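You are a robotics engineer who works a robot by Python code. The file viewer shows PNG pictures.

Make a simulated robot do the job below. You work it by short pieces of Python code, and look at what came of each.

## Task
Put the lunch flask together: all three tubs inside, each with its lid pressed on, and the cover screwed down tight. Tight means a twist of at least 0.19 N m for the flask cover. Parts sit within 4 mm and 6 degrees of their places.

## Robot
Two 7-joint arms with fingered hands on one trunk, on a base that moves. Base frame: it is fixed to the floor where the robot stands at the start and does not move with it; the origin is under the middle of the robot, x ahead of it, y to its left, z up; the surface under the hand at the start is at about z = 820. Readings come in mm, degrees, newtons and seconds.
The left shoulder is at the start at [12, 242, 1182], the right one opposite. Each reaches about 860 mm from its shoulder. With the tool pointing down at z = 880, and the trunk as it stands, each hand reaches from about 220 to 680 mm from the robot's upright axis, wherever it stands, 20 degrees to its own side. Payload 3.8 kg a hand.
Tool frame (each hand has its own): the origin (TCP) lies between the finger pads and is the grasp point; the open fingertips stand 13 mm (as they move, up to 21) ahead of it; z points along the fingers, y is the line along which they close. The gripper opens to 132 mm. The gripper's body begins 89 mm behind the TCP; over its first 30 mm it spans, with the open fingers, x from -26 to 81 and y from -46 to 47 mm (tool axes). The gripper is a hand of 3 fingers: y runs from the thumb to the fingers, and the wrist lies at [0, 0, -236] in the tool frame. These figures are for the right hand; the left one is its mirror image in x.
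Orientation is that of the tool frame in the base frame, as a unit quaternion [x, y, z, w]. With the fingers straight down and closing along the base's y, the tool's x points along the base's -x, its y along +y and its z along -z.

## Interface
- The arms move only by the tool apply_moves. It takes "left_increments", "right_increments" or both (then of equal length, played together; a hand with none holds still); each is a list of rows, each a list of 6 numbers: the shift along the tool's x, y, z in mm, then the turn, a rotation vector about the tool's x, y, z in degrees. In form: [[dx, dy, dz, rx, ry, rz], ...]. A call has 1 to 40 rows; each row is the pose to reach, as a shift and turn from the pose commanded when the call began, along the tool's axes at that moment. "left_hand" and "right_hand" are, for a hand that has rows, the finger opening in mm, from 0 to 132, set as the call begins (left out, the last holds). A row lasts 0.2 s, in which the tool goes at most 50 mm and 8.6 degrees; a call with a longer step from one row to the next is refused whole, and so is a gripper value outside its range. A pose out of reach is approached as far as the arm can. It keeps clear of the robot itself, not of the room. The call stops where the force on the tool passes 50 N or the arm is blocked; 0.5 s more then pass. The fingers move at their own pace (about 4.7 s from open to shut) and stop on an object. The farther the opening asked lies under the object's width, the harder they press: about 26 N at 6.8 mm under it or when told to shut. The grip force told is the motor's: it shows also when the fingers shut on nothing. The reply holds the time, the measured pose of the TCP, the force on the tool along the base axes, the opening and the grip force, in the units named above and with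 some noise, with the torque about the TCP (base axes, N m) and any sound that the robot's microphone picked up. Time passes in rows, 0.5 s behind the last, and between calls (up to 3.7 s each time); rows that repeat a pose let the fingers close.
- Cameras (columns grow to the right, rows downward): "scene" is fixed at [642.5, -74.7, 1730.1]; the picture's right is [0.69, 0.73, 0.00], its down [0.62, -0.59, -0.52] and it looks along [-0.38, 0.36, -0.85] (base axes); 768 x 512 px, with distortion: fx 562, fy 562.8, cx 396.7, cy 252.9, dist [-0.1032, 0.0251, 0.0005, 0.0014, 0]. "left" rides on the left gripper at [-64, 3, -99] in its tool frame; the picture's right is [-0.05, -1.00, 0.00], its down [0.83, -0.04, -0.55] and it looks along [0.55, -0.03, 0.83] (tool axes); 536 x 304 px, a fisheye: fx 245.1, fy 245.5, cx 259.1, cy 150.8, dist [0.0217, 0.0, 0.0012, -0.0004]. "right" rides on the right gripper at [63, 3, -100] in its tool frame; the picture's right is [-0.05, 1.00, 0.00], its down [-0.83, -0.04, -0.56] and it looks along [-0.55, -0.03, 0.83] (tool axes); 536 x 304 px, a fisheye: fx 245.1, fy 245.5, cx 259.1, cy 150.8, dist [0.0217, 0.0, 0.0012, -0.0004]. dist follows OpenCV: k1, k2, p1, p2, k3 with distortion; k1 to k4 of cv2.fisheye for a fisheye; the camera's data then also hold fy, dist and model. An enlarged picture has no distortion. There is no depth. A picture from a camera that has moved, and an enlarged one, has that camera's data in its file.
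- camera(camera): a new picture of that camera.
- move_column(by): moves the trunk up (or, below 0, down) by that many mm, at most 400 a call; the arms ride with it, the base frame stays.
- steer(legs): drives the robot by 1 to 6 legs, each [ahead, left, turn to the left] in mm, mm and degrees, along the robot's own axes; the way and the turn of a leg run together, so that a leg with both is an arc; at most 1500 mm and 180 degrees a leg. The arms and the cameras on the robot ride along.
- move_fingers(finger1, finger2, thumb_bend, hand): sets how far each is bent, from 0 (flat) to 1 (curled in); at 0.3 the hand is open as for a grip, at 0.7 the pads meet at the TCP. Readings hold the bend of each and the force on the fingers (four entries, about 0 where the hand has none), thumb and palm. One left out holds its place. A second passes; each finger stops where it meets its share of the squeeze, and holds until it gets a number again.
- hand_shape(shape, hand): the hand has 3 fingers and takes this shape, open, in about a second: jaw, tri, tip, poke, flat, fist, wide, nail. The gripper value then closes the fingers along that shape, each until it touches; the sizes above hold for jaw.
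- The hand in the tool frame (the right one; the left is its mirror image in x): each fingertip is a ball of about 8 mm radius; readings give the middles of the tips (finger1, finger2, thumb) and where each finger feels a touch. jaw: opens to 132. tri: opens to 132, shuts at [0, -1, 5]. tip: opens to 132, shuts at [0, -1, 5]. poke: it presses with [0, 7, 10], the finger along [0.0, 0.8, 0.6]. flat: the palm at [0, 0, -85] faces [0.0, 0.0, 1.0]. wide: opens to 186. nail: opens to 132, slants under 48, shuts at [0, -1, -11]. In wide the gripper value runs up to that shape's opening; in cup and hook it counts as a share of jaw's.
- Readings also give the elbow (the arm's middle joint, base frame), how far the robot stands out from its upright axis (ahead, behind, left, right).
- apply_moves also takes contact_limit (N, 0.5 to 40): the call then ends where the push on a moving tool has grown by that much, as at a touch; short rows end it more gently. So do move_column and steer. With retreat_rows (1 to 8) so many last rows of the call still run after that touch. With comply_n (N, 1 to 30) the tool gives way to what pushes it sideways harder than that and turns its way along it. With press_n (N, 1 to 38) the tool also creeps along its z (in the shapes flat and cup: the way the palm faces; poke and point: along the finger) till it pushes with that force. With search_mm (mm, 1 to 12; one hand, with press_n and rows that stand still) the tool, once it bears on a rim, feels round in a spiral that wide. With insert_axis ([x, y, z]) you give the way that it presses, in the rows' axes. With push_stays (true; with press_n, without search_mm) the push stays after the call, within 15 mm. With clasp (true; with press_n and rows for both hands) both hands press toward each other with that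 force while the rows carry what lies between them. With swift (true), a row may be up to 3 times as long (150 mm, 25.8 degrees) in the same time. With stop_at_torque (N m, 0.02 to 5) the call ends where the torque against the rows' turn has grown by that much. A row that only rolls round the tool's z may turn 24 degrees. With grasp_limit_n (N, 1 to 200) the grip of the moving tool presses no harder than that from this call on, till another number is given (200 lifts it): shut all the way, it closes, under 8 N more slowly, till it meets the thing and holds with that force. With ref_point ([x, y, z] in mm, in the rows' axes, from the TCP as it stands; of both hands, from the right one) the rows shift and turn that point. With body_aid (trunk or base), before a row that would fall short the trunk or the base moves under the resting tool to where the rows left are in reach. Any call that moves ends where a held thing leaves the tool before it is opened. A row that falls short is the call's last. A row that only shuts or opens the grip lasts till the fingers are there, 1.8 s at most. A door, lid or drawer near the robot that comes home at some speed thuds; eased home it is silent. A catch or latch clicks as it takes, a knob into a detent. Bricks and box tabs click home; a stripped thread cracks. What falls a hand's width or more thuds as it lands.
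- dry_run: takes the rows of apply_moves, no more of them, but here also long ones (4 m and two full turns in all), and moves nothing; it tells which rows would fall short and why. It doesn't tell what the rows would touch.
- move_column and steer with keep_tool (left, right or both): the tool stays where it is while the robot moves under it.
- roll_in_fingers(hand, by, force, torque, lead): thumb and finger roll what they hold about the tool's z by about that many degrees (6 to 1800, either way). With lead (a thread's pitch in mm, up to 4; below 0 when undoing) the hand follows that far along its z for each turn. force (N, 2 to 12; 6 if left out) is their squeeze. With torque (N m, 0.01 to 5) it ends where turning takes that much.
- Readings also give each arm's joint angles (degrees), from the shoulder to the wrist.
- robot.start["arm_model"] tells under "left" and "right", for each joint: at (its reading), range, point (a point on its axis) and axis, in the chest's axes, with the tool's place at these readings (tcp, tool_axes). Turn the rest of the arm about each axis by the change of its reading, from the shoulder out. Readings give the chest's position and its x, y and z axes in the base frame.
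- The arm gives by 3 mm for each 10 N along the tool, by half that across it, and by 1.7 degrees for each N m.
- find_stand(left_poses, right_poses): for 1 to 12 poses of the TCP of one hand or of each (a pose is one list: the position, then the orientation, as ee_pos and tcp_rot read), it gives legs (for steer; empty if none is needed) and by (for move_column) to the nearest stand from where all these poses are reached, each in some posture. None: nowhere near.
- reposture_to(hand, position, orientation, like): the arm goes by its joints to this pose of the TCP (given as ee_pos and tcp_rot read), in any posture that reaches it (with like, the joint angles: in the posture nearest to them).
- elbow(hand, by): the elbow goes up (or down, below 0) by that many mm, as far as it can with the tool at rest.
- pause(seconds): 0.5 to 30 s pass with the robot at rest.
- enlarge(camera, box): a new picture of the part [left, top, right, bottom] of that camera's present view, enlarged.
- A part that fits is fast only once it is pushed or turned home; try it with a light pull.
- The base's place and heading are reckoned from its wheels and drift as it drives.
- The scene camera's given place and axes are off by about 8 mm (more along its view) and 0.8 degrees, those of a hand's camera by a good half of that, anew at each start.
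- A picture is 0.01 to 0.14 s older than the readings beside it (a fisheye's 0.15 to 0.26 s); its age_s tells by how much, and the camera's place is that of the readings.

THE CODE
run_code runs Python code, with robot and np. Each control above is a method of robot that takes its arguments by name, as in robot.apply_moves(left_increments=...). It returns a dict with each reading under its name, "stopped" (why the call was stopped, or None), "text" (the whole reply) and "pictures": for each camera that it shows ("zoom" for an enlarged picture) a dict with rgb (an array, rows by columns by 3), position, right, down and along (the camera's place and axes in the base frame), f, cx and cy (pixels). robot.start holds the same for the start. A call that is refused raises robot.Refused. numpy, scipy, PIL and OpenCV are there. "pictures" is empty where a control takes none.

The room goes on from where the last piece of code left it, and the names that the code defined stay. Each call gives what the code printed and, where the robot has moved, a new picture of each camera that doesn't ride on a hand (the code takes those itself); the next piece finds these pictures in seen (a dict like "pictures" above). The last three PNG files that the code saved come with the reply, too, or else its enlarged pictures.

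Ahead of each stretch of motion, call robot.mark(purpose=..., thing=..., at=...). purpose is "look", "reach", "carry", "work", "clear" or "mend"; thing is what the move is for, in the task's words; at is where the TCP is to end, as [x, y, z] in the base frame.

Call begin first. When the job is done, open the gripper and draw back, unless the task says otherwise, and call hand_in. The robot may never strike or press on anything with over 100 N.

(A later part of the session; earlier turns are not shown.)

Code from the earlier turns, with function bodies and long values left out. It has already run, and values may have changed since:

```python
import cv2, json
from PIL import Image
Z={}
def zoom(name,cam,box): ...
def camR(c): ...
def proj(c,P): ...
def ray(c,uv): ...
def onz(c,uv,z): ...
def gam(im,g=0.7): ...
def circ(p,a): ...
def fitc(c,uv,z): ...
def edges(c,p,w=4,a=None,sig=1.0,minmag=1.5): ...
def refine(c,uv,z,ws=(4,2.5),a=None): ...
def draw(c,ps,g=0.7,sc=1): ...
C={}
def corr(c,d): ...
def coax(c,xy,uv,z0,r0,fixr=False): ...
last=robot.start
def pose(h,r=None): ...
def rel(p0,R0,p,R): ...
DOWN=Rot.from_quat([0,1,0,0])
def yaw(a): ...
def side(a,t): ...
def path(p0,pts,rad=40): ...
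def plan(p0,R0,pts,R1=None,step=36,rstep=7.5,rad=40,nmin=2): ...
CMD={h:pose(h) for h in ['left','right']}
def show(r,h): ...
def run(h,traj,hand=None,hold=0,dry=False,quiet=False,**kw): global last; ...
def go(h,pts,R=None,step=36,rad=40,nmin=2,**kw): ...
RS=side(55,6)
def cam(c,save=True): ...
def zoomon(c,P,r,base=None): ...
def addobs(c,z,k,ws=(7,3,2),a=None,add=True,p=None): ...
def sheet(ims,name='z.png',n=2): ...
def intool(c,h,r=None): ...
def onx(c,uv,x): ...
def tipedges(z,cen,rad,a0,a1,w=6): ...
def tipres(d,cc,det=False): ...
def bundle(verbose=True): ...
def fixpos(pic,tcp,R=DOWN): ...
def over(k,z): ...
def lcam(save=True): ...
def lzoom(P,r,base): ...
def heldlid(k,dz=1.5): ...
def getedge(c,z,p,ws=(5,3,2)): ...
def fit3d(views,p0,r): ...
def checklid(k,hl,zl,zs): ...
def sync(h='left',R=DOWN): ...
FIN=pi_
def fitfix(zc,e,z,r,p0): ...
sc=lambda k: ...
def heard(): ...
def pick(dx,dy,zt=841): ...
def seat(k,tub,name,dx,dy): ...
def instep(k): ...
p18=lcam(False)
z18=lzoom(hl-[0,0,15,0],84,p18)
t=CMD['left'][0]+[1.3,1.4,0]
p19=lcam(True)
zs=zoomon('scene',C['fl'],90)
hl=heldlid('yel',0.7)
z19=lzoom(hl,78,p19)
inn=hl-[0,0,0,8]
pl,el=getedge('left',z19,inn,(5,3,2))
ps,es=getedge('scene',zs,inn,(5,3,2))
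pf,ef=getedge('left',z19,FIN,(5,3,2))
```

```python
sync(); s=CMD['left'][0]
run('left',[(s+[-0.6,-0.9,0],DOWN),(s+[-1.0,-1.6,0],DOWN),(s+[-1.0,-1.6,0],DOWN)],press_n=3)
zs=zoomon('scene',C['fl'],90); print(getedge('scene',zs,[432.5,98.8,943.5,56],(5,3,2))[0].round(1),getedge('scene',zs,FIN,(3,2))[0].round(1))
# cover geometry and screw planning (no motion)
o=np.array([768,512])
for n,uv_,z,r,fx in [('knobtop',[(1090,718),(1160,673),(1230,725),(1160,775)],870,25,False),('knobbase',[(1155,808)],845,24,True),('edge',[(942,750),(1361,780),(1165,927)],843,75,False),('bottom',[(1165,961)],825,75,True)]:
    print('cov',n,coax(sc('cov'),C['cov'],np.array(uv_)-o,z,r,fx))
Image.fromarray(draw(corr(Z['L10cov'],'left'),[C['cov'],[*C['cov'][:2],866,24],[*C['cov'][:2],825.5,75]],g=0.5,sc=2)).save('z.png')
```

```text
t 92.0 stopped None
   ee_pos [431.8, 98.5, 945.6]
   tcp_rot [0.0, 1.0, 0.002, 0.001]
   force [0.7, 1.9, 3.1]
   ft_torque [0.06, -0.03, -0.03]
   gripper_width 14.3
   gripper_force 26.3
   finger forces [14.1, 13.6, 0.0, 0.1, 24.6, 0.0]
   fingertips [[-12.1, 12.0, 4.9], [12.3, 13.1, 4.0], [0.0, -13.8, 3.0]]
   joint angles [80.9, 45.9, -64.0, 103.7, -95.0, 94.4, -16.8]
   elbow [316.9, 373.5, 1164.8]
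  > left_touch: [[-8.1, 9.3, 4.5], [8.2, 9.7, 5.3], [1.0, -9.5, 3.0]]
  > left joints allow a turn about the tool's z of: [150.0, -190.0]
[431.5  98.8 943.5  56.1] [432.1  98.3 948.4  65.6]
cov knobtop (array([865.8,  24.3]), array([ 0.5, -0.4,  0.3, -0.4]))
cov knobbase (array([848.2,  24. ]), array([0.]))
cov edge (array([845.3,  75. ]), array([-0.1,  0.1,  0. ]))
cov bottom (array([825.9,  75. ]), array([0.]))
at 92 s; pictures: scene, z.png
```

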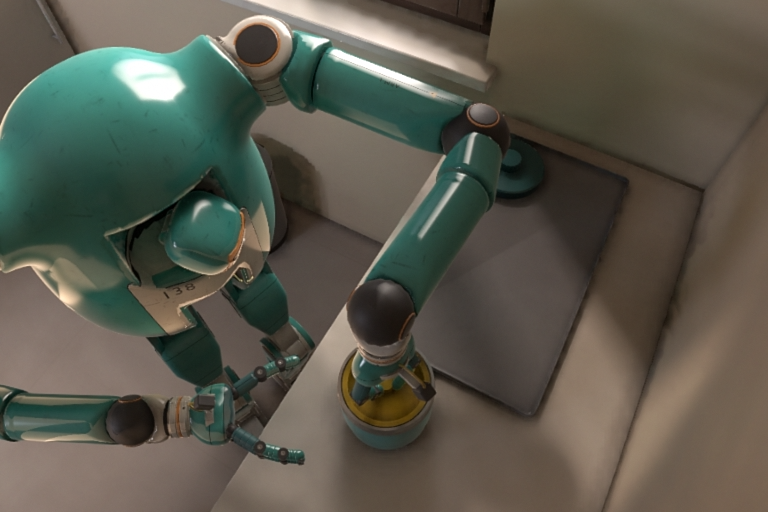

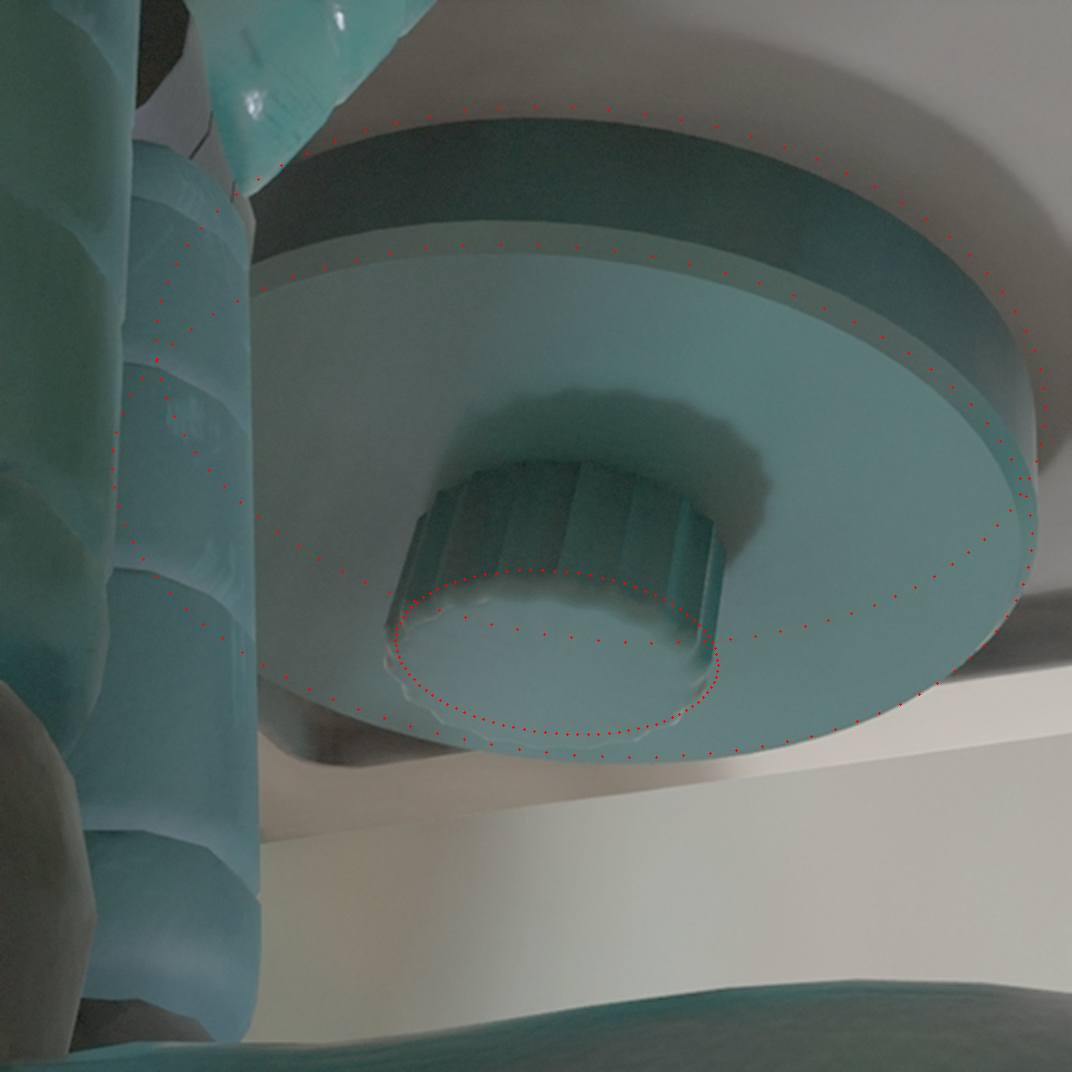

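```python
sync(); s=CMD['left'][0]
tr2=plan(np.array([s[0],s[1],985]),DOWN,[[330,380,1000],[232.5,616,965],[232.5,616,905]],yaw(90),rad=[100,55])
tr=[CMD['left']]*3+plan(*CMD['left'],[[s[0],s[1],985]],step=25)
run('left',tr+tr2,dry=True)
robot.mark(purpose='clear',thing='large tub with its lid',at=[432,98,985])
run('left',tr,hand=32,quiet=True); print(last['stopped'],last['left_ee_pos'],last['left_gripper_width'],last['left_finger forces'],heard())
assert not last['stopped']
robot.mark(purpose='reach',thing='flask cover',at=[233,616,863])
run('left',tr2,hand=66)
p20=lcam(True); z20=lzoom(C['cov'],80,p20)
pg,eg=getedge('left',z20,C['cov'],(4,3,2)); f3=fit3d([(corr(z20,'left'),eg)],C['cov'],C['cov'][3]); print(pg.round(1),C['cov'].round(1),f3, f3[0][:3]-pose('left')[0])
zs=zoomon('scene',C['fl'],90); print(getedge('scene',zs,FIN,(3,2))[0].round(2),getedge('scene',zs,[432,98.5,943.5,56],(3,2))[0].round(2))
sheet([draw(corr(z20,'left'),[pg,[*pg[:2],867,24]],g=0.55),draw(corr(zs,'scene'),[FIN])],n=2)
```

```text
26 every row is in reach
left fingertips at the last pose, as now bent (base frame): [[220.0, 627.0, 901.0], [219.0, 603.0, 902.0], [246.0, 615.0, 903.0]]
None [430.8, 98.0, 984.9] 31.3 [0.1, 0.1, 0.0, 0.0, 0.0, 0.0] []
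t 98.8 stopped None
   ee_pos [230.3, 616.3, 906.5]
   tcp_rot [0.708, -0.706, 0.002, 0.002]
   force [-0.6, 0.3, -0.2]
   ft_torque [0.01, -0.01, 0.02]
   gripper_width 66.1
   gripper_force 0.1
   finger forces [0.0, 0.1, 0.0, 0.0, 0.0, 0.1]
   fingertips [[-11.9, 40.6, 5.1], [11.3, 40.8, 5.2], [0.3, -41.9, 4.4]]
   joint angles [44.7, 121.3, -78.4, 102.7, -63.8, 51.2, -13.7]
   elbow [4.2, 533.3, 1320.9]
  > left joints allow a turn about the tool's z of: [160.0, -190.0]
[233.2 618.3 847.9  71.7] [233.4 615.9 847.9  72.1] (array([233.02, 618.47, 846.83,  -0.32,   1.09]), np.float64(0.09)) [  2.72   2.17 -59.67]
[432.06  98.28 948.37  65.59] [431.99  99.25 943.5   56.09]
at 99 s; pictures: scene, left.png, z.png
```

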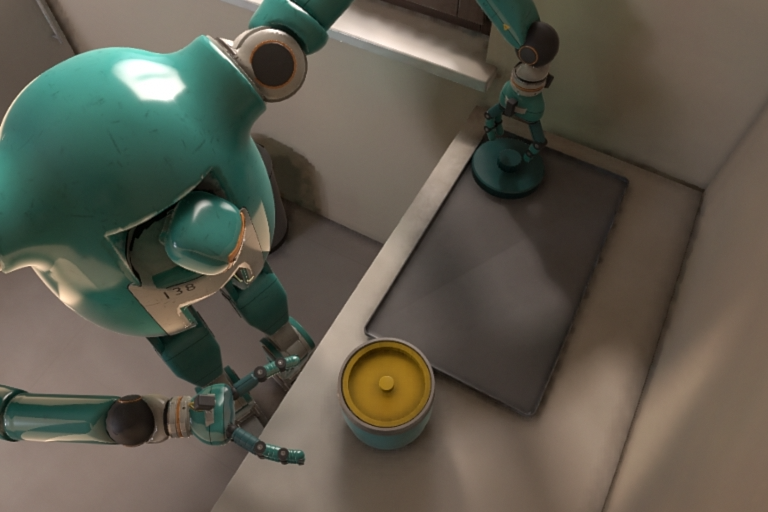

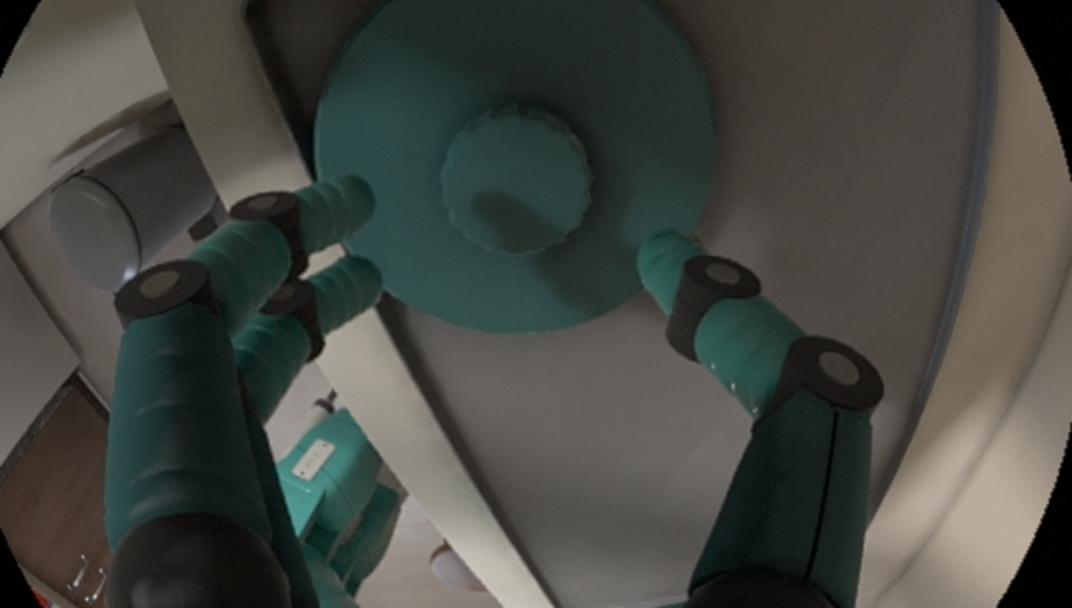

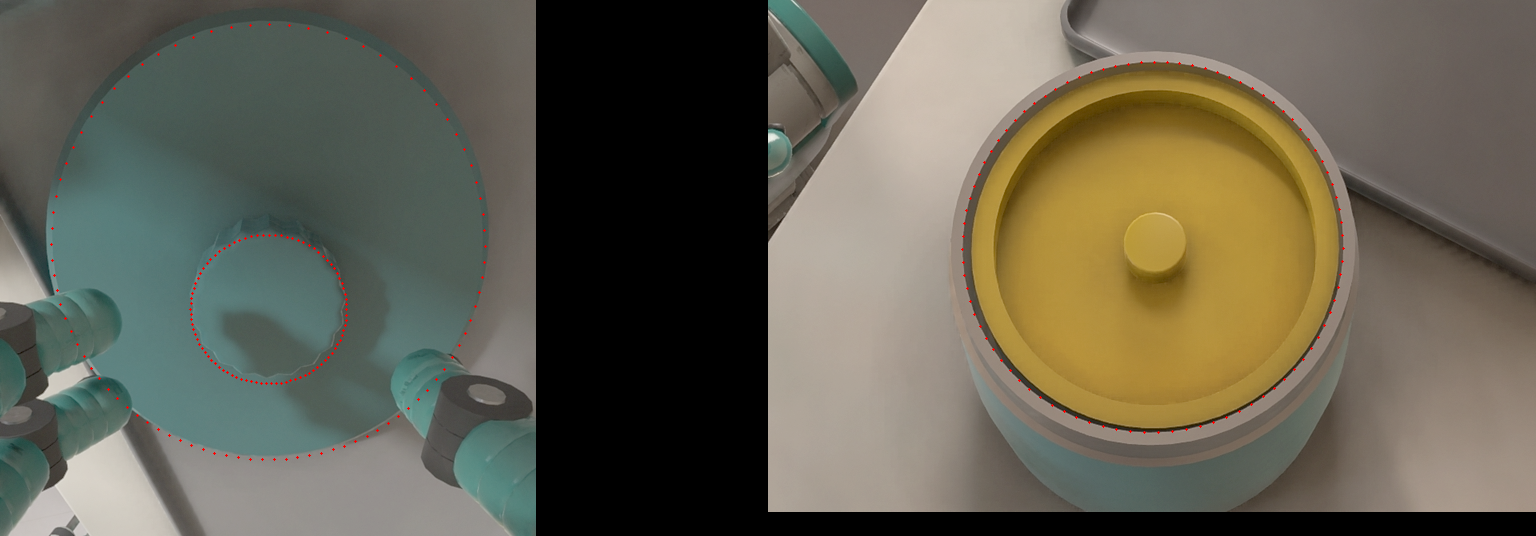

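```python
R90=yaw(90); t=CMD['left'][0]+[2.4,2.4,0]
go('left',[[t[0],t[1],873]],step=20,quiet=True)
go('left',[[t[0],t[1],855]],step=2.5,contact_limit=3,quiet=True)
print(last['stopped'],last['left_ee_pos'],last.get('left_touch'))
assert last['stopped'] and abs(last['left_ee_pos'][2]-862)<4
sync('left',R90); run('left',[CMD['left']]*4,hand=0,press_n=2)
p21=lcam(True)
```

```text
stopped in row 9 (left hand): the force on the tool changed by as much as was asked; the commanded pose now lies on the row's line, as far along as the tool got [234.8, 616.8, 860.9] None
t 104.8 stopped None
   ee_pos [235.1, 616.7, 860.4]
   tcp_rot [-0.707, 0.707, 0.0, -0.002]
   force [0.0, 0.5, 2.2]
   ft_torque [0.03, 0.15, -0.04]
   gripper_width 38.5
   gripper_force 26.1
   finger forces [13.4, 13.0, 0.0, 0.1, 25.3, 0.1]
   fingertips [[-11.7, 29.3, 5.2], [12.8, 28.0, 4.9], [-0.1, -25.7, 3.6]]
   joint angles [41.9, 115.3, -79.9, 100.0, -66.4, 46.2, -12.2]
   elbow [22.7, 546.6, 1293.4]
  > left_mean force: [-0.15, -0.24, 2.55]
  > left_touch: [[-9.3, 24.7, 5.8], [9.2, 24.5, 5.9], [-1.3, -20.8, 3.7]]
  > right_mean force: [0.12, 0.23, -0.19]
  > left joints allow a turn about the tool's z of: [160.0, -180.0]
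at 105 s; pictures: scene, left.png
```

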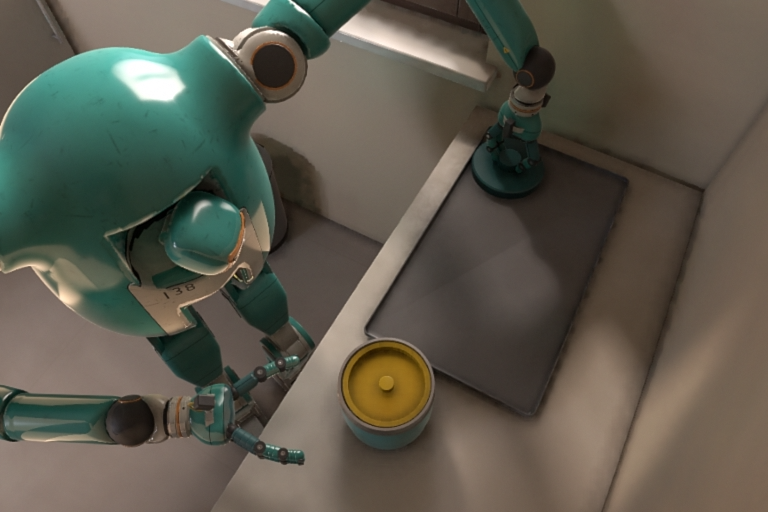

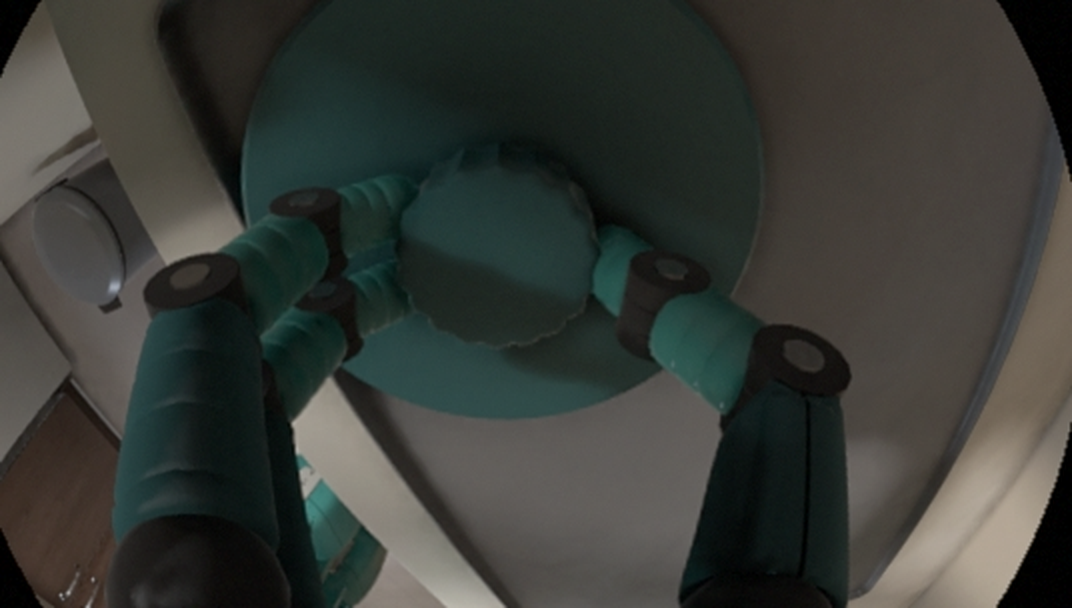

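```python
robot.mark(purpose='reach',thing='lunch flask',at=[432,98,882])
last=robot.hand_shape(shape='wide',hand='right'); show(last,'right')
pr=cam('right')
zs=zoomon('scene',[380,20,900],190); zc=corr(zs,'scene')
im=gam(zs['rgb']).copy(); p,R=pose('right')
for y in range(-120,121,20):
    for z in range(-100,21,20):
        u=proj(zc,p+R.apply([10,y,z]))[0]; cv2.circle(im,(int(u[0]),int(u[1])),2 if (y==0 or z==0) else 1,(255,0,0),-1)
for a in np.linspace(0,6.28,80):
    u=proj(zc,p+R.apply([10,72.4*np.cos(a),72.4*np.sin(a)]))[0]; cv2.circle(im,(int(u[0]),int(u[1])),1,(0,0,255),-1)
Image.fromarray(im).resize((1536,1024),Image.LANCZOS).save('z.png')
```

```text
t 105.7 stopped None
   ee_pos [352.5, -19.5, 896.2]
   tcp_rot [0.66, 0.343, 0.593, -0.308]
   force [-0.8, -0.7, 0.2]
   ft_torque [-0.02, 0.01, -0.01]
   gripper_width 185.8
   gripper_force 0.2
   finger forces [0.1, 0.0, 0.0, 0.0, 0.0, 0.1]
   fingertips [[12.1, 102.1, -11.5], [-12.3, 101.8, -12.2], [0.1, -102.0, -14.8]]
   joint angles [0.7, 34.5, -32.9, 125.5, 59.2, -17.7, 55.5]
   elbow [-5.1, -413.7, 903.6]
  > left_touch: [[-10.0, 25.1, 6.1], [8.4, 23.9, 6.0], [-1.5, -21.4, 4.5]]
at 106 s; pictures: scene, right.png, z.png
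```

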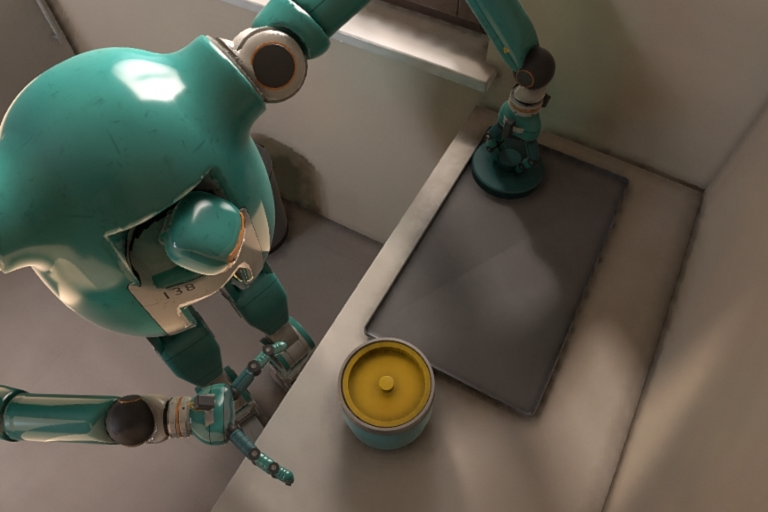

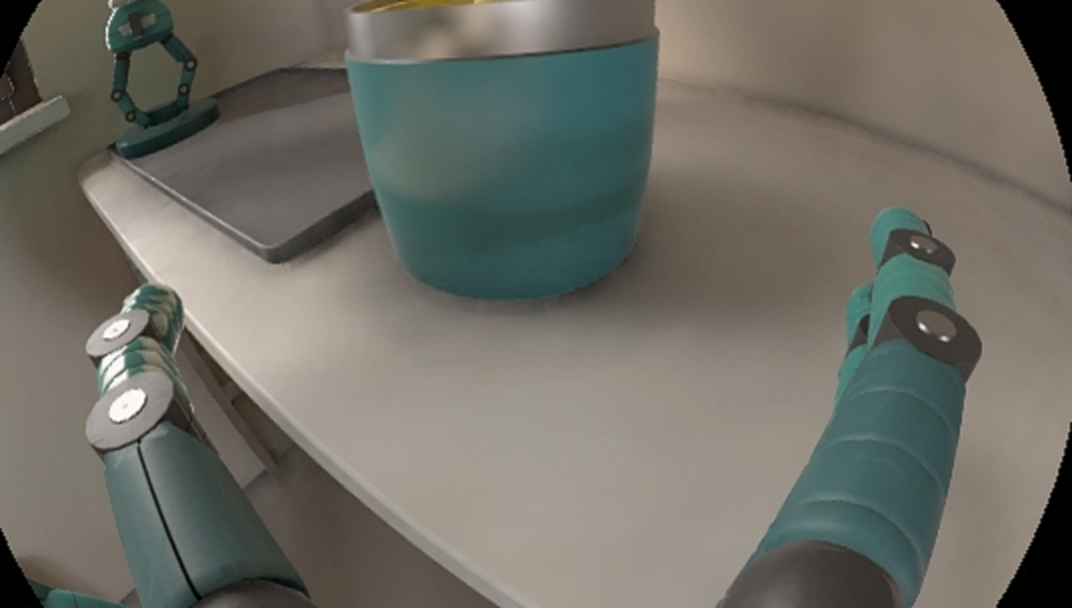

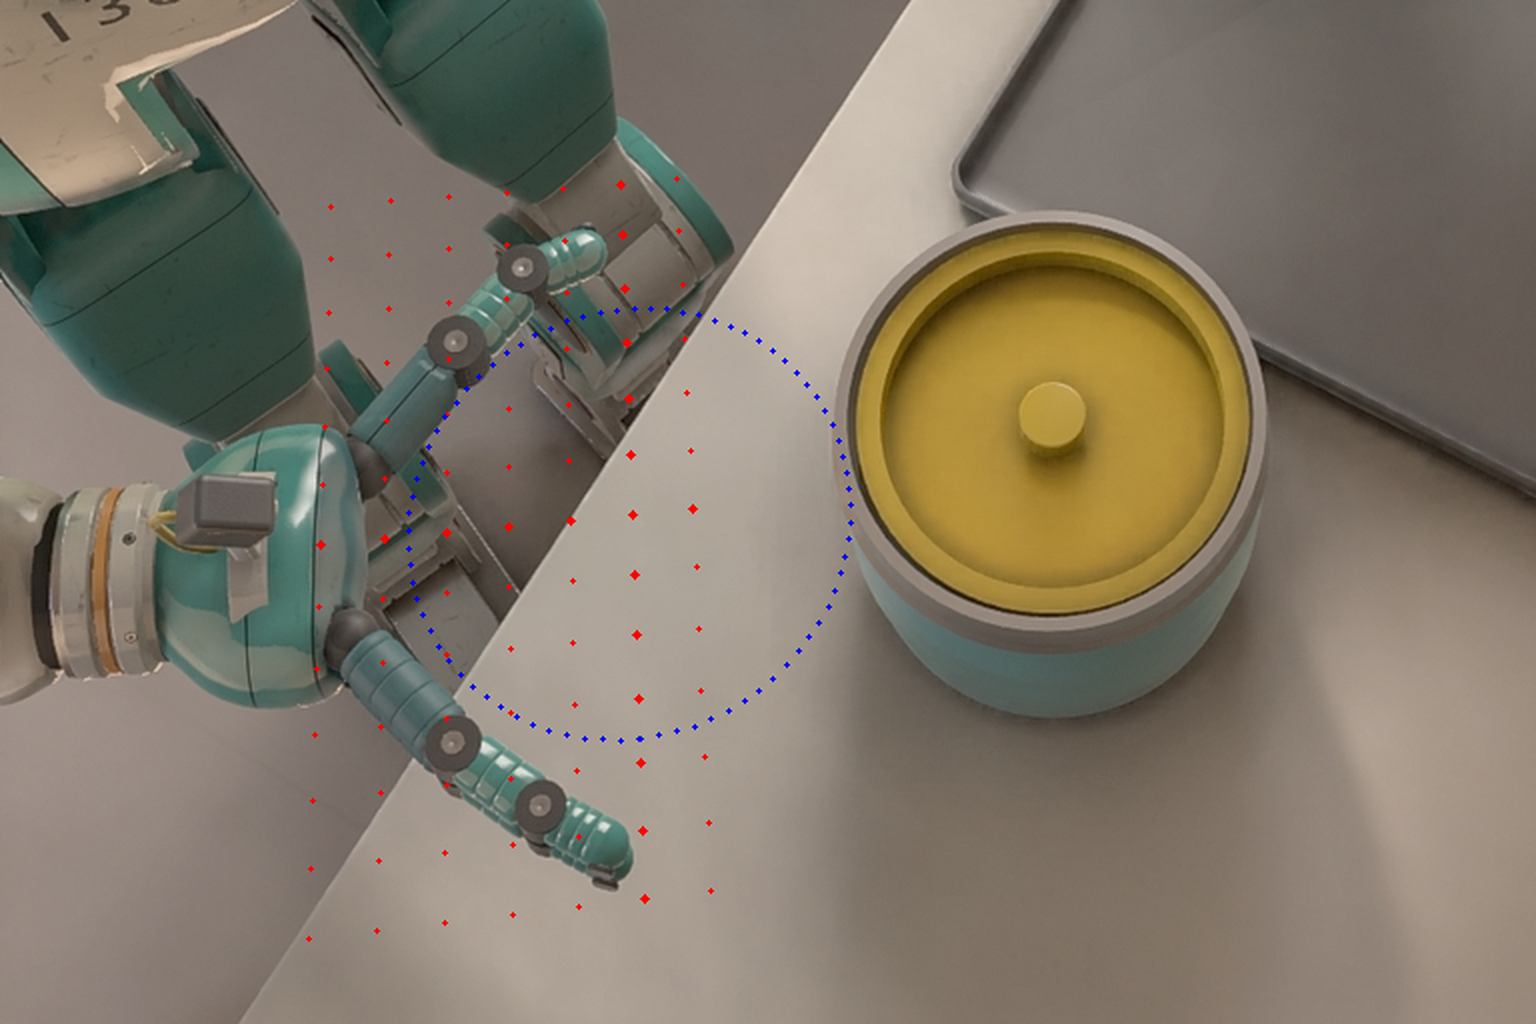

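```python
ct=intool(corr(pr,'right'),'right')
G={}
for nm,f_,t_,tipf,tipt in [('jaw',[(878,303),(830,218)],[(186,376),(211,289)],(74.2,4.8),(-74.6,4)),('wide',[(937,325),(925,245)],[(127,405),(117,329)],(102,-12),(-102,-14.8))]:
    F=onx(ct,np.array(f_)/2,22)[:,1:]; T=onx(ct,np.array(t_)/2,11)[:,1:]; print(nm,F.round(0).tolist(),T.round(0).tolist())
zt=intool(zc,'right')
print('scene wide finger',onx(zt,np.array([(348,632),(452,742),(540,805)])/2,22).round(0).tolist(),'thumb',onx(zt,np.array([(362,462),(455,341),(521,267)])/2,11).round(0).tolist())
print('tips',onx(zt,np.array([(608,845)])/2,12).round(0),onx(zt,np.array([(584,251)])/2,0).round(0))
```

```text
jaw [[58.0, -49.0], [67.0, -18.0]] [[-58.0, -46.0], [-70.0, -16.0]]
wide [[66.0, -56.0], [85.0, -30.0]] [[-68.0, -54.0], [-90.0, -31.0]]
scene wide finger [[22.0, 33.0, -89.0], [22.0, 70.0, -57.0], [22.0, 92.0, -30.0]] thumb [[11.0, -26.0, -88.0], [11.0, -66.0, -58.0], [11.0, -91.0, -35.0]]
tips [[ 12. 104. -11.]] [[   0. -100.  -14.]]
at 106 s; pictures: none, as the robot has not moved
```

```python
sync('right',RS)
g=np.array([432.1,98.3,880])-RS.apply([0,1.5,17])
print(g)
go('right',[g-RS.apply([0,0,20])],step=24,quiet=True); assert not last['stopped']
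go('right',[g],step=5,hand=170,contact_limit=4)
zs=zoomon('scene',[410,70,900],150); zt=intool(corr(zs,'scene'),'right'); print(getedge('scene',zs,FIN,(3,2))[0].round(2))
Image.fromarray(draw(corr(zs,'scene'),[[432.1,98.3,882,72.4]],sc=2)).save('z.png'); pr=cam('right')
```

```text
[421.17388842  85.31106571 881.77698388]
t 109.1 stopped None
   ee_pos [421.3, 85.6, 883.2]
   tcp_rot [0.66, 0.342, 0.594, -0.308]
   force [-0.2, 0.6, 0.3]
   ft_torque [0.03, 0.0, 0.0]
   gripper_width 171.0
   gripper_force 0.0
   finger forces [0.0, 0.0, 0.1, 0.0, 0.0, 0.0]
   fingertips [[12.2, 93.5, -6.9], [-11.8, 93.8, -6.9], [-0.7, -94.1, -9.2]]
   joint angles [12.5, 13.7, -35.0, 107.8, 48.1, -23.3, 57.0]
   elbow [60.1, -299.0, 865.5]
  > left_touch: [[-9.7, 24.7, 5.8], [8.8, 23.7, 5.7], [-1.1, -20.7, 3.6]]
  > right joints allow a turn about the tool's z of: [60.0, -360.0]
[431.99  98.28 948.37  65.58]
at 109 s; pictures: scene, z.png, right.png
```

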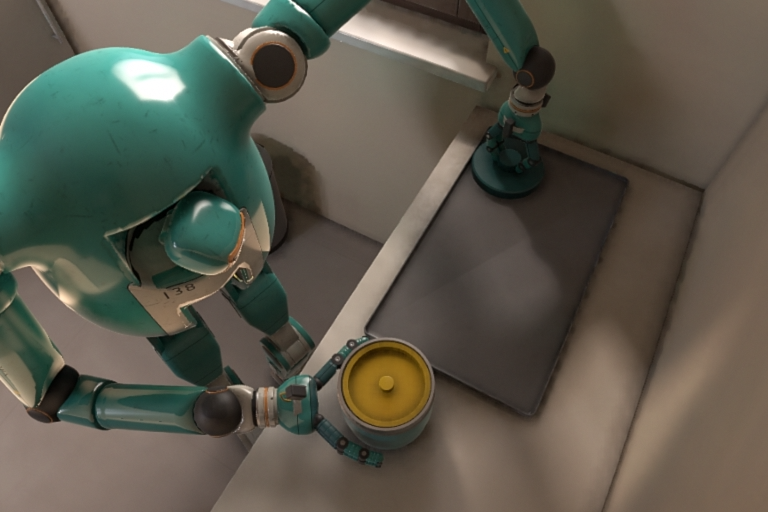

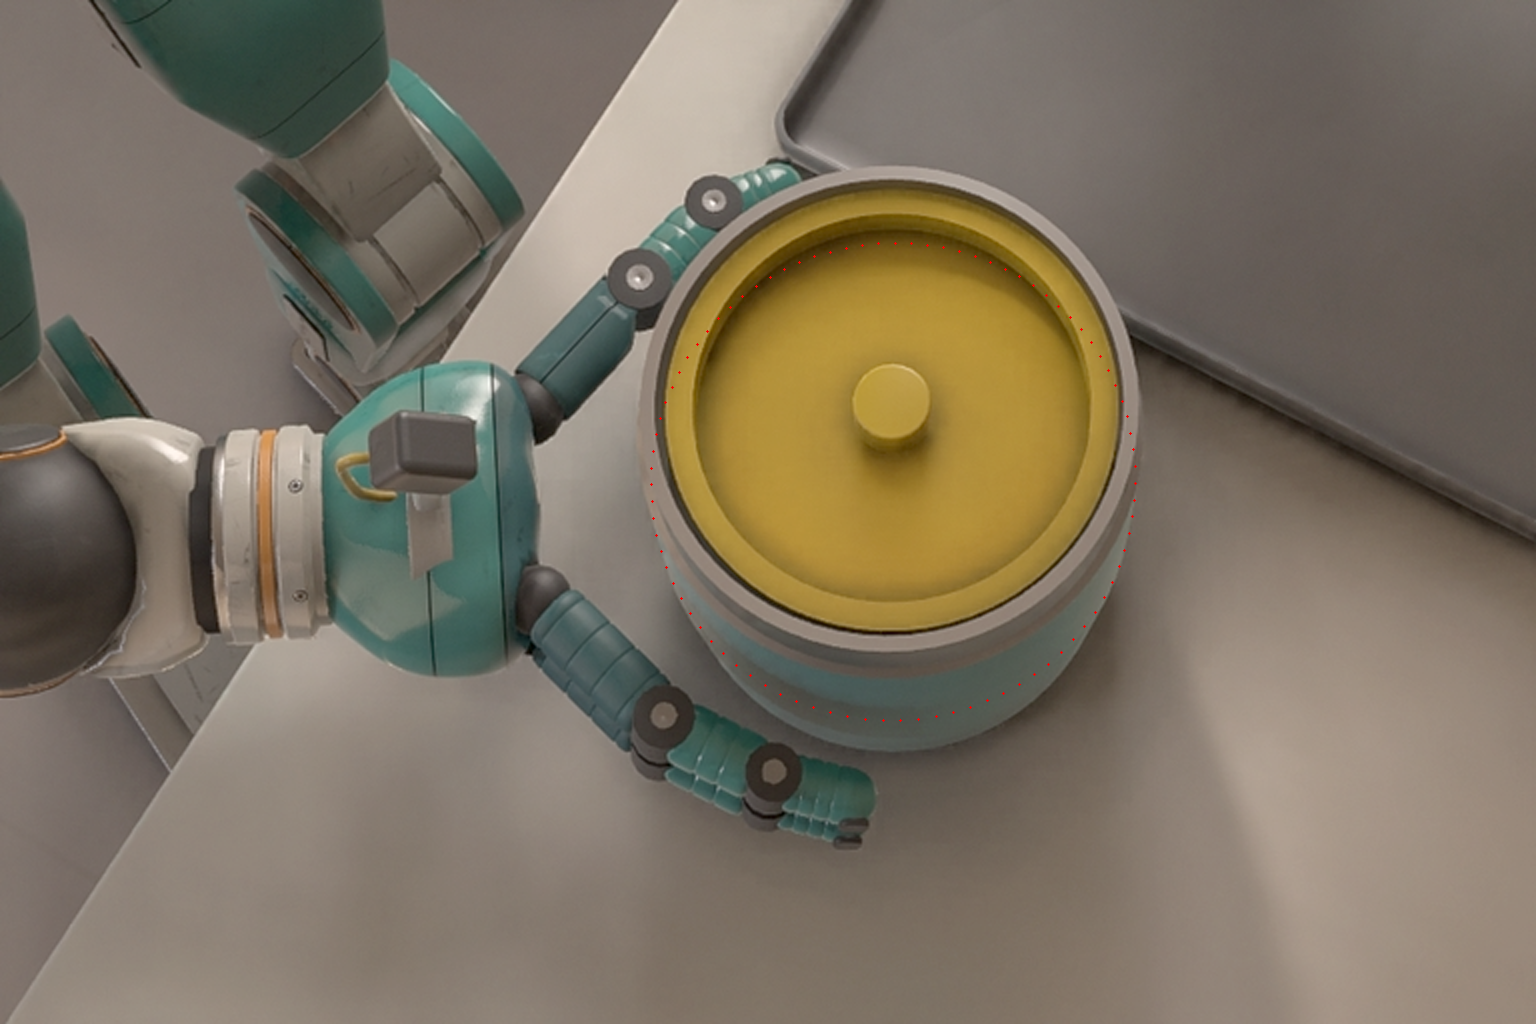

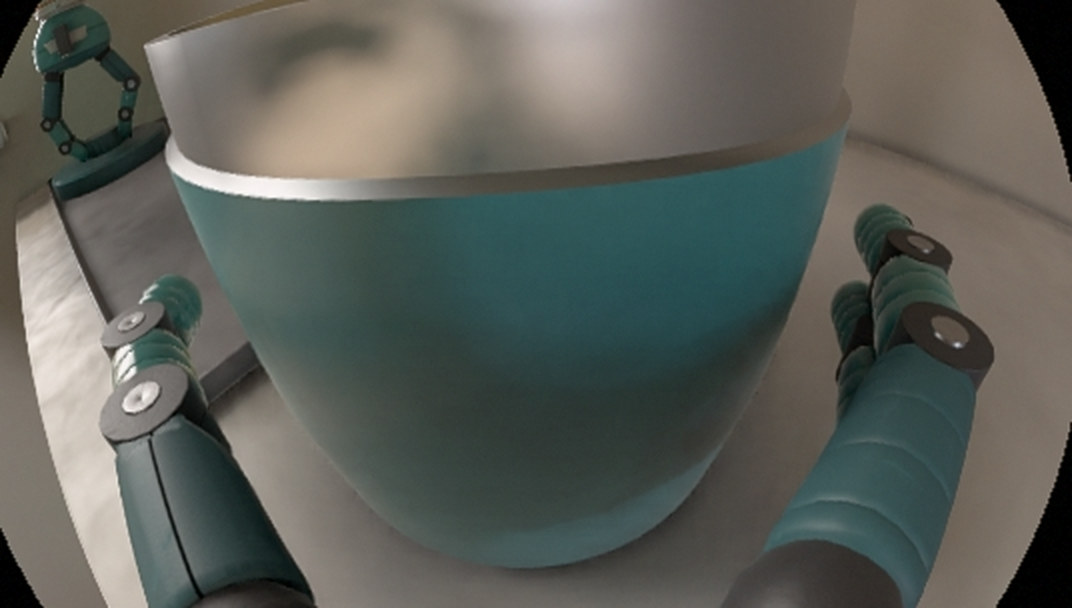

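```python
g2=CMD['right'][0]+RS.apply([0,0,9])
tr=[(CMD['right'][0]+RS.apply([0,0,6]),RS),(g2,RS)]
run('right',tr,hand=156,quiet=True); print(last['right_finger forces'],last['right_gripper_width'])
run('right',[(g2,RS)]*3,hand=120,grasp_limit_n=16)
zs=zoomon('scene',C['fl'],110); FL2=getedge('scene',zs,FIN,(5,3,2))[0]; print(FL2.round(2))
Image.fromarray(draw(corr(zs,'scene'),[FL2])).save('z.png'); pr=cam('right')
```

```text
[0.0, 0.0, 0.1, 0.0, 0.0, 0.0] 159.2
t 111.4 stopped None
   ee_pos [427.6, 91.9, 881.1]
   tcp_rot [0.66, 0.342, 0.594, -0.307]
   force [-0.9, -2.0, 0.9]
   ft_torque [-0.02, -0.04, -0.03]
   gripper_width 135.4
   gripper_force 16.4
   finger forces [10.6, 11.1, 0.0, 0.0, 20.7, 0.0]
   fingertips [[11.2, 76.1, 3.8], [-11.5, 75.0, 5.4], [0.3, -80.2, 0.7]]
   joint angles [13.5, 12.7, -35.1, 106.2, 47.9, -23.0, 56.8]
   elbow [69.9, -292.5, 864.8]
  > left_mean force: [0.52, 0.5, 2.32]
  > left_touch: [[-10.2, 24.7, 6.4], [8.7, 23.7, 6.3], [-1.4, -20.8, 3.8]]
  > right_mean force: [-0.69, -1.49, 0.24]
  > right_touch: [[11.8, 68.9, -1.8], [-11.3, 67.9, -2.5], [0.3, -62.3, -29.2]]
  > right joints allow a turn about the tool's z of: [60.0, -360.0]
[432.19  98.91 948.37  65.59]
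at 111 s; pictures: scene, z.png, right.png
```

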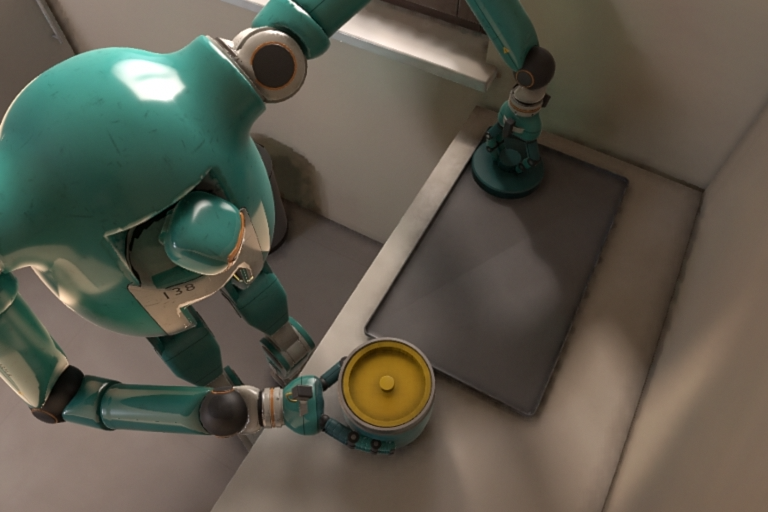

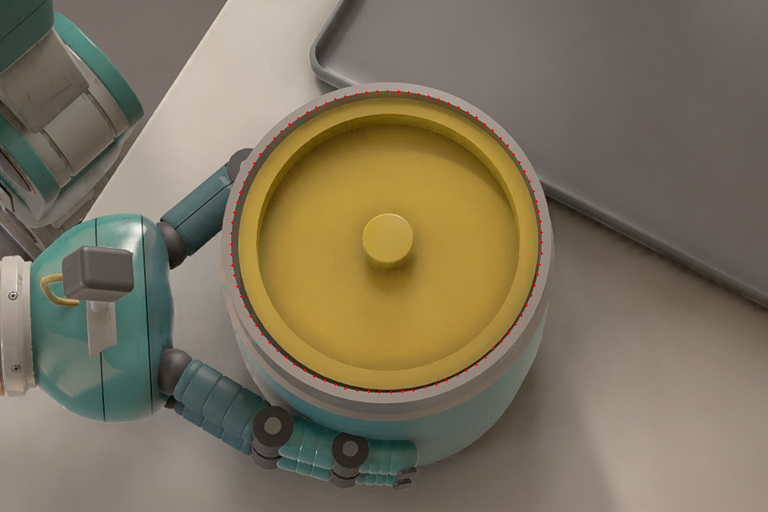

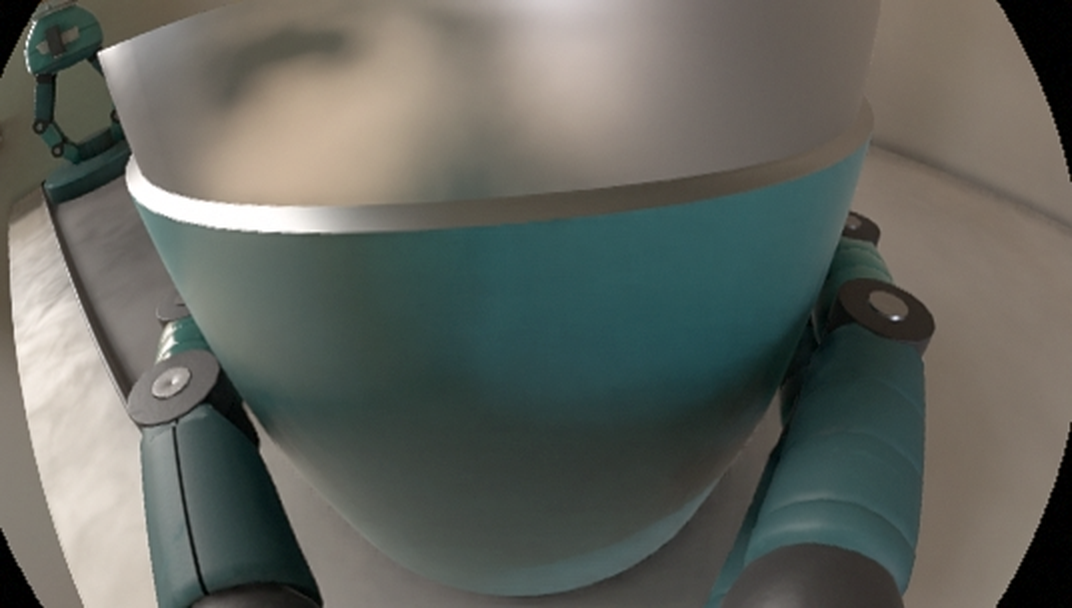

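```python
KN=np.array([-0.3,2.8,0]); AX=np.array([432.2,98.9])
def covpose(a,z):
    R=yaw(a); return np.array([*AX,z])-R.apply(KN),R
pH,RH=covpose(168,997)
robot.mark(purpose='carry',thing='flask cover',at=covpose(168,972)[0].round(0).tolist())
CMD['left']=(np.array([234.9,616.8,860.0]),R90); s=CMD['left'][0]
up=plan(s,R90,[s+[0,0,22]],step=14)[:2]
tr=up+plan(up[-1][0],R90,[[s[0],s[1],930],[335,350,1024],[pH[0],pH[1],1024],pH],RH,rad=[50,110,25],step=36)
run('left',tr,dry=True)
run('left',tr)
def covcheck():
    t,R=pose('left'); hl=np.r_[t+R.apply(KN+[0,0,13]),72.1]
    p=lcam(False); zl=lzoom(hl,80,p); zs=zoomon('scene',hl-[0,0,25,0],100)
    checklid('cov',hl,zl,zs); print(zl['pos_given'],zl['position'])
    sheet([draw(corr(zl,'left'),[hl],g=0.55),draw(corr(zs,'scene'),[hl,hl+[0,0,-22.3,2.9],[*AX,929.6,72.4]],g=0.55)])
    return hl,zl,zs
hl,zl,zs=covcheck(); pr=cam('right')
```

```text
22 every row is in reach
left fingertips at the last pose, as now bent (base frame): [[416.0, 76.0, 991.0], [439.0, 72.0, 991.0], [439.0, 127.0, 992.0]]
t 116.3 stopped None
   ee_pos [433.4, 100.9, 997.4]
   tcp_rot [0.994, -0.106, 0.002, 0.001]
   force [0.3, 0.0, -0.5]
   ft_torque [0.03, -0.01, -0.01]
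   gripper_width 38.5
   gripper_force 26.0
   finger forces [12.7, 12.3, 0.0, 0.0, 25.0, 0.1]
   fingertips [[-11.7, 29.3, 5.2], [12.8, 28.0, 4.9], [-0.1, -25.7, 3.6]]
   joint angles [86.2, 48.1, -62.2, 103.7, -89.2, 97.1, 151.1]
   elbow [318.5, 376.5, 1195.7]
  > left_touch: [[-9.1, 24.3, 4.9], [8.8, 24.7, 4.5], [-1.0, -20.5, 4.0]]
  > right_touch: [[11.9, 66.5, -0.6], [-11.8, 66.8, -0.1], [0.0, -63.6, -29.5]]
  > left joints allow a turn about the tool's z of: [320.0, -20.0]
pred [432.6  98.2 984.4  72.1] left [431.6  99.5 984.4  72.3] 102 scene [432.1  97.9 984.4  73.2] 51
3d left (array([431.31,  99.49, 984.61,  -0.24,  -0.07]), np.float64(0.04)) both (array([431.35,  99.3 , 984.69,  -0.14,  -0.29]), np.float64(0.1))
[ 367.4  109.4 1096.9] [ 371.07972494  111.33328997 1097.2410726 ]
at 116 s; pictures: scene, z.png, right.png
```

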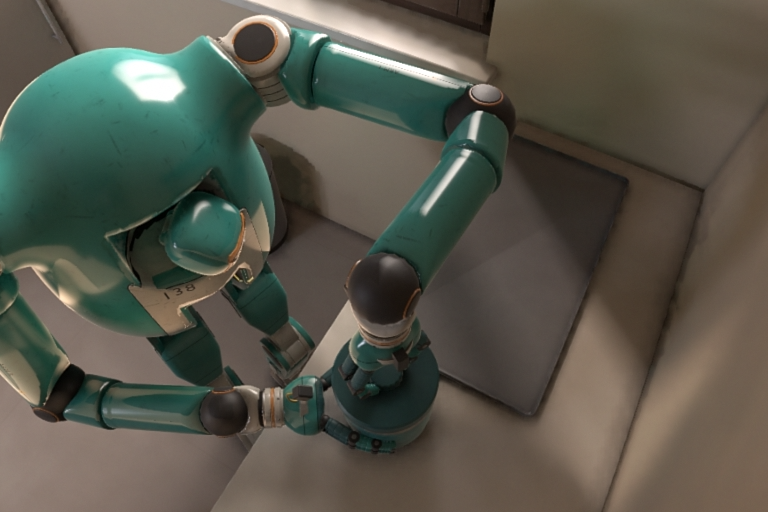

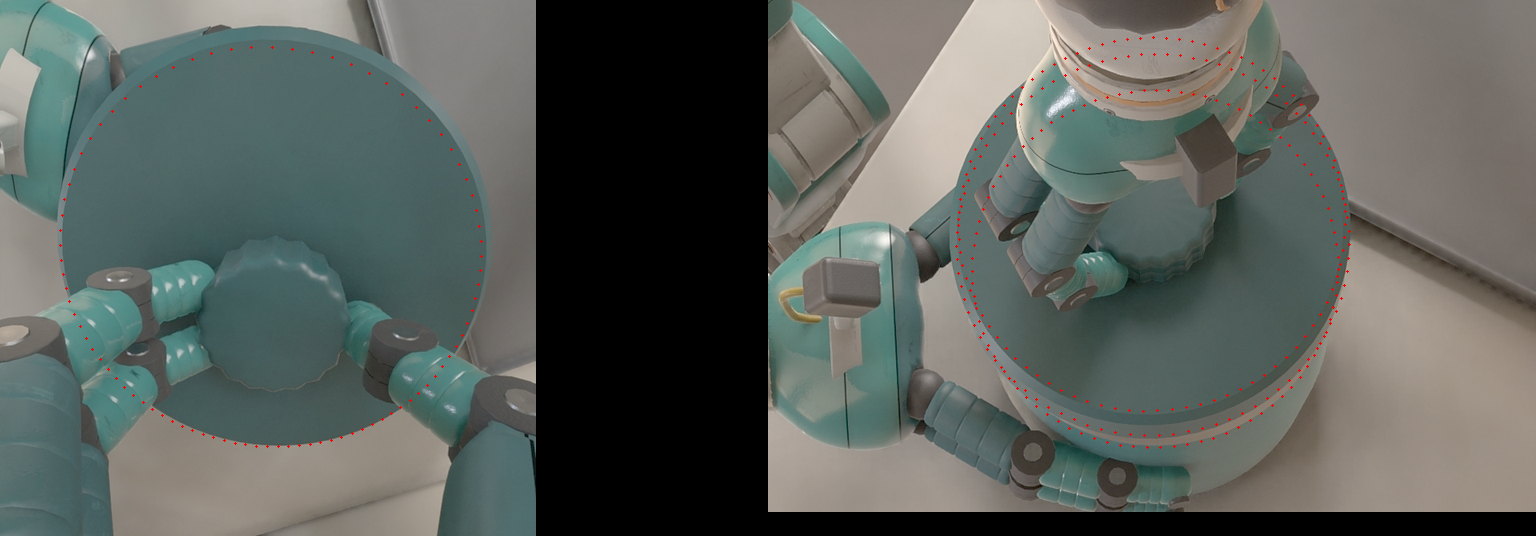

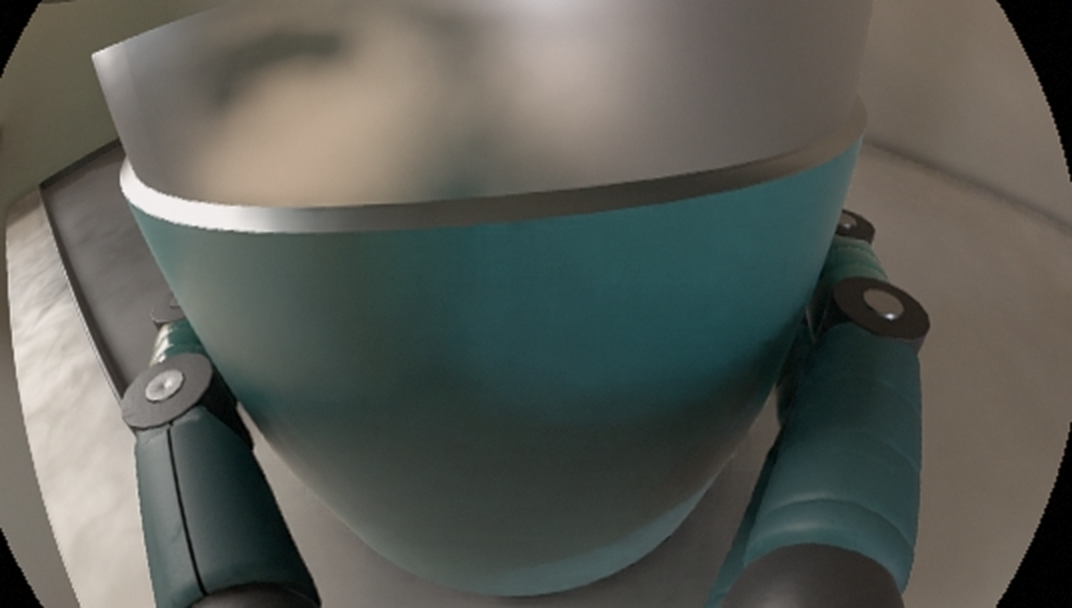

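```python
zs=zoomon('scene',hl-[0,0,22,0],84); zc=corr(zs,'scene'); a0=np.degrees(np.arctan2(-75-99,642-432))
def arc(zc,p,lo,hi,w=3.5):
    a=np.radians(a0+np.linspace(lo,hi,80)); p=np.array(p,float)
    for ww in (w,2):
        e=edges(zc,p,ww,a,minmag=0.5); xy,m=fitfix(zc,e,p[2],p[3],p); p[:2]=xy
    return p.round(2),m,len(e)
ps=[]
for nm,p,lo,hi in [('top',[431.5,99,984.4,72.1],-120,120),('chamfer',[431.5,99,981.8,75],-125,125),('bottom',[431.5,99,962.2,75],-65,65),('shoulder',[*AX,929.6,72.4],-45,45)]:
    r=arc(zc,p,lo,hi); print(nm,r); ps.append(r[0])
print('ref shoulder',arc(sc('fl'),[432.1,98.3,929.6,72.4],-45,45))
Image.fromarray(draw(zc,ps,g=0.55,sc=2)).save('z.png')
```

```text
top (array([431.5 ,  99.06, 984.4 ,  72.1 ]), np.float64(0.28), 26)
chamfer (array([431.31, 100.03, 981.8 ,  75.  ]), np.float64(0.19), 39)
bottom (array([431.56,  99.16, 962.2 ,  75.  ]), np.float64(0.21), 29)
shoulder (array([431.84,  99.78, 929.6 ,  72.4 ]), np.float64(0.03), 79)
ref shoulder (array([431.95,  98.38, 929.6 ,  72.4 ]), np.float64(0.04), 80)
at 116 s; pictures: z.png
```

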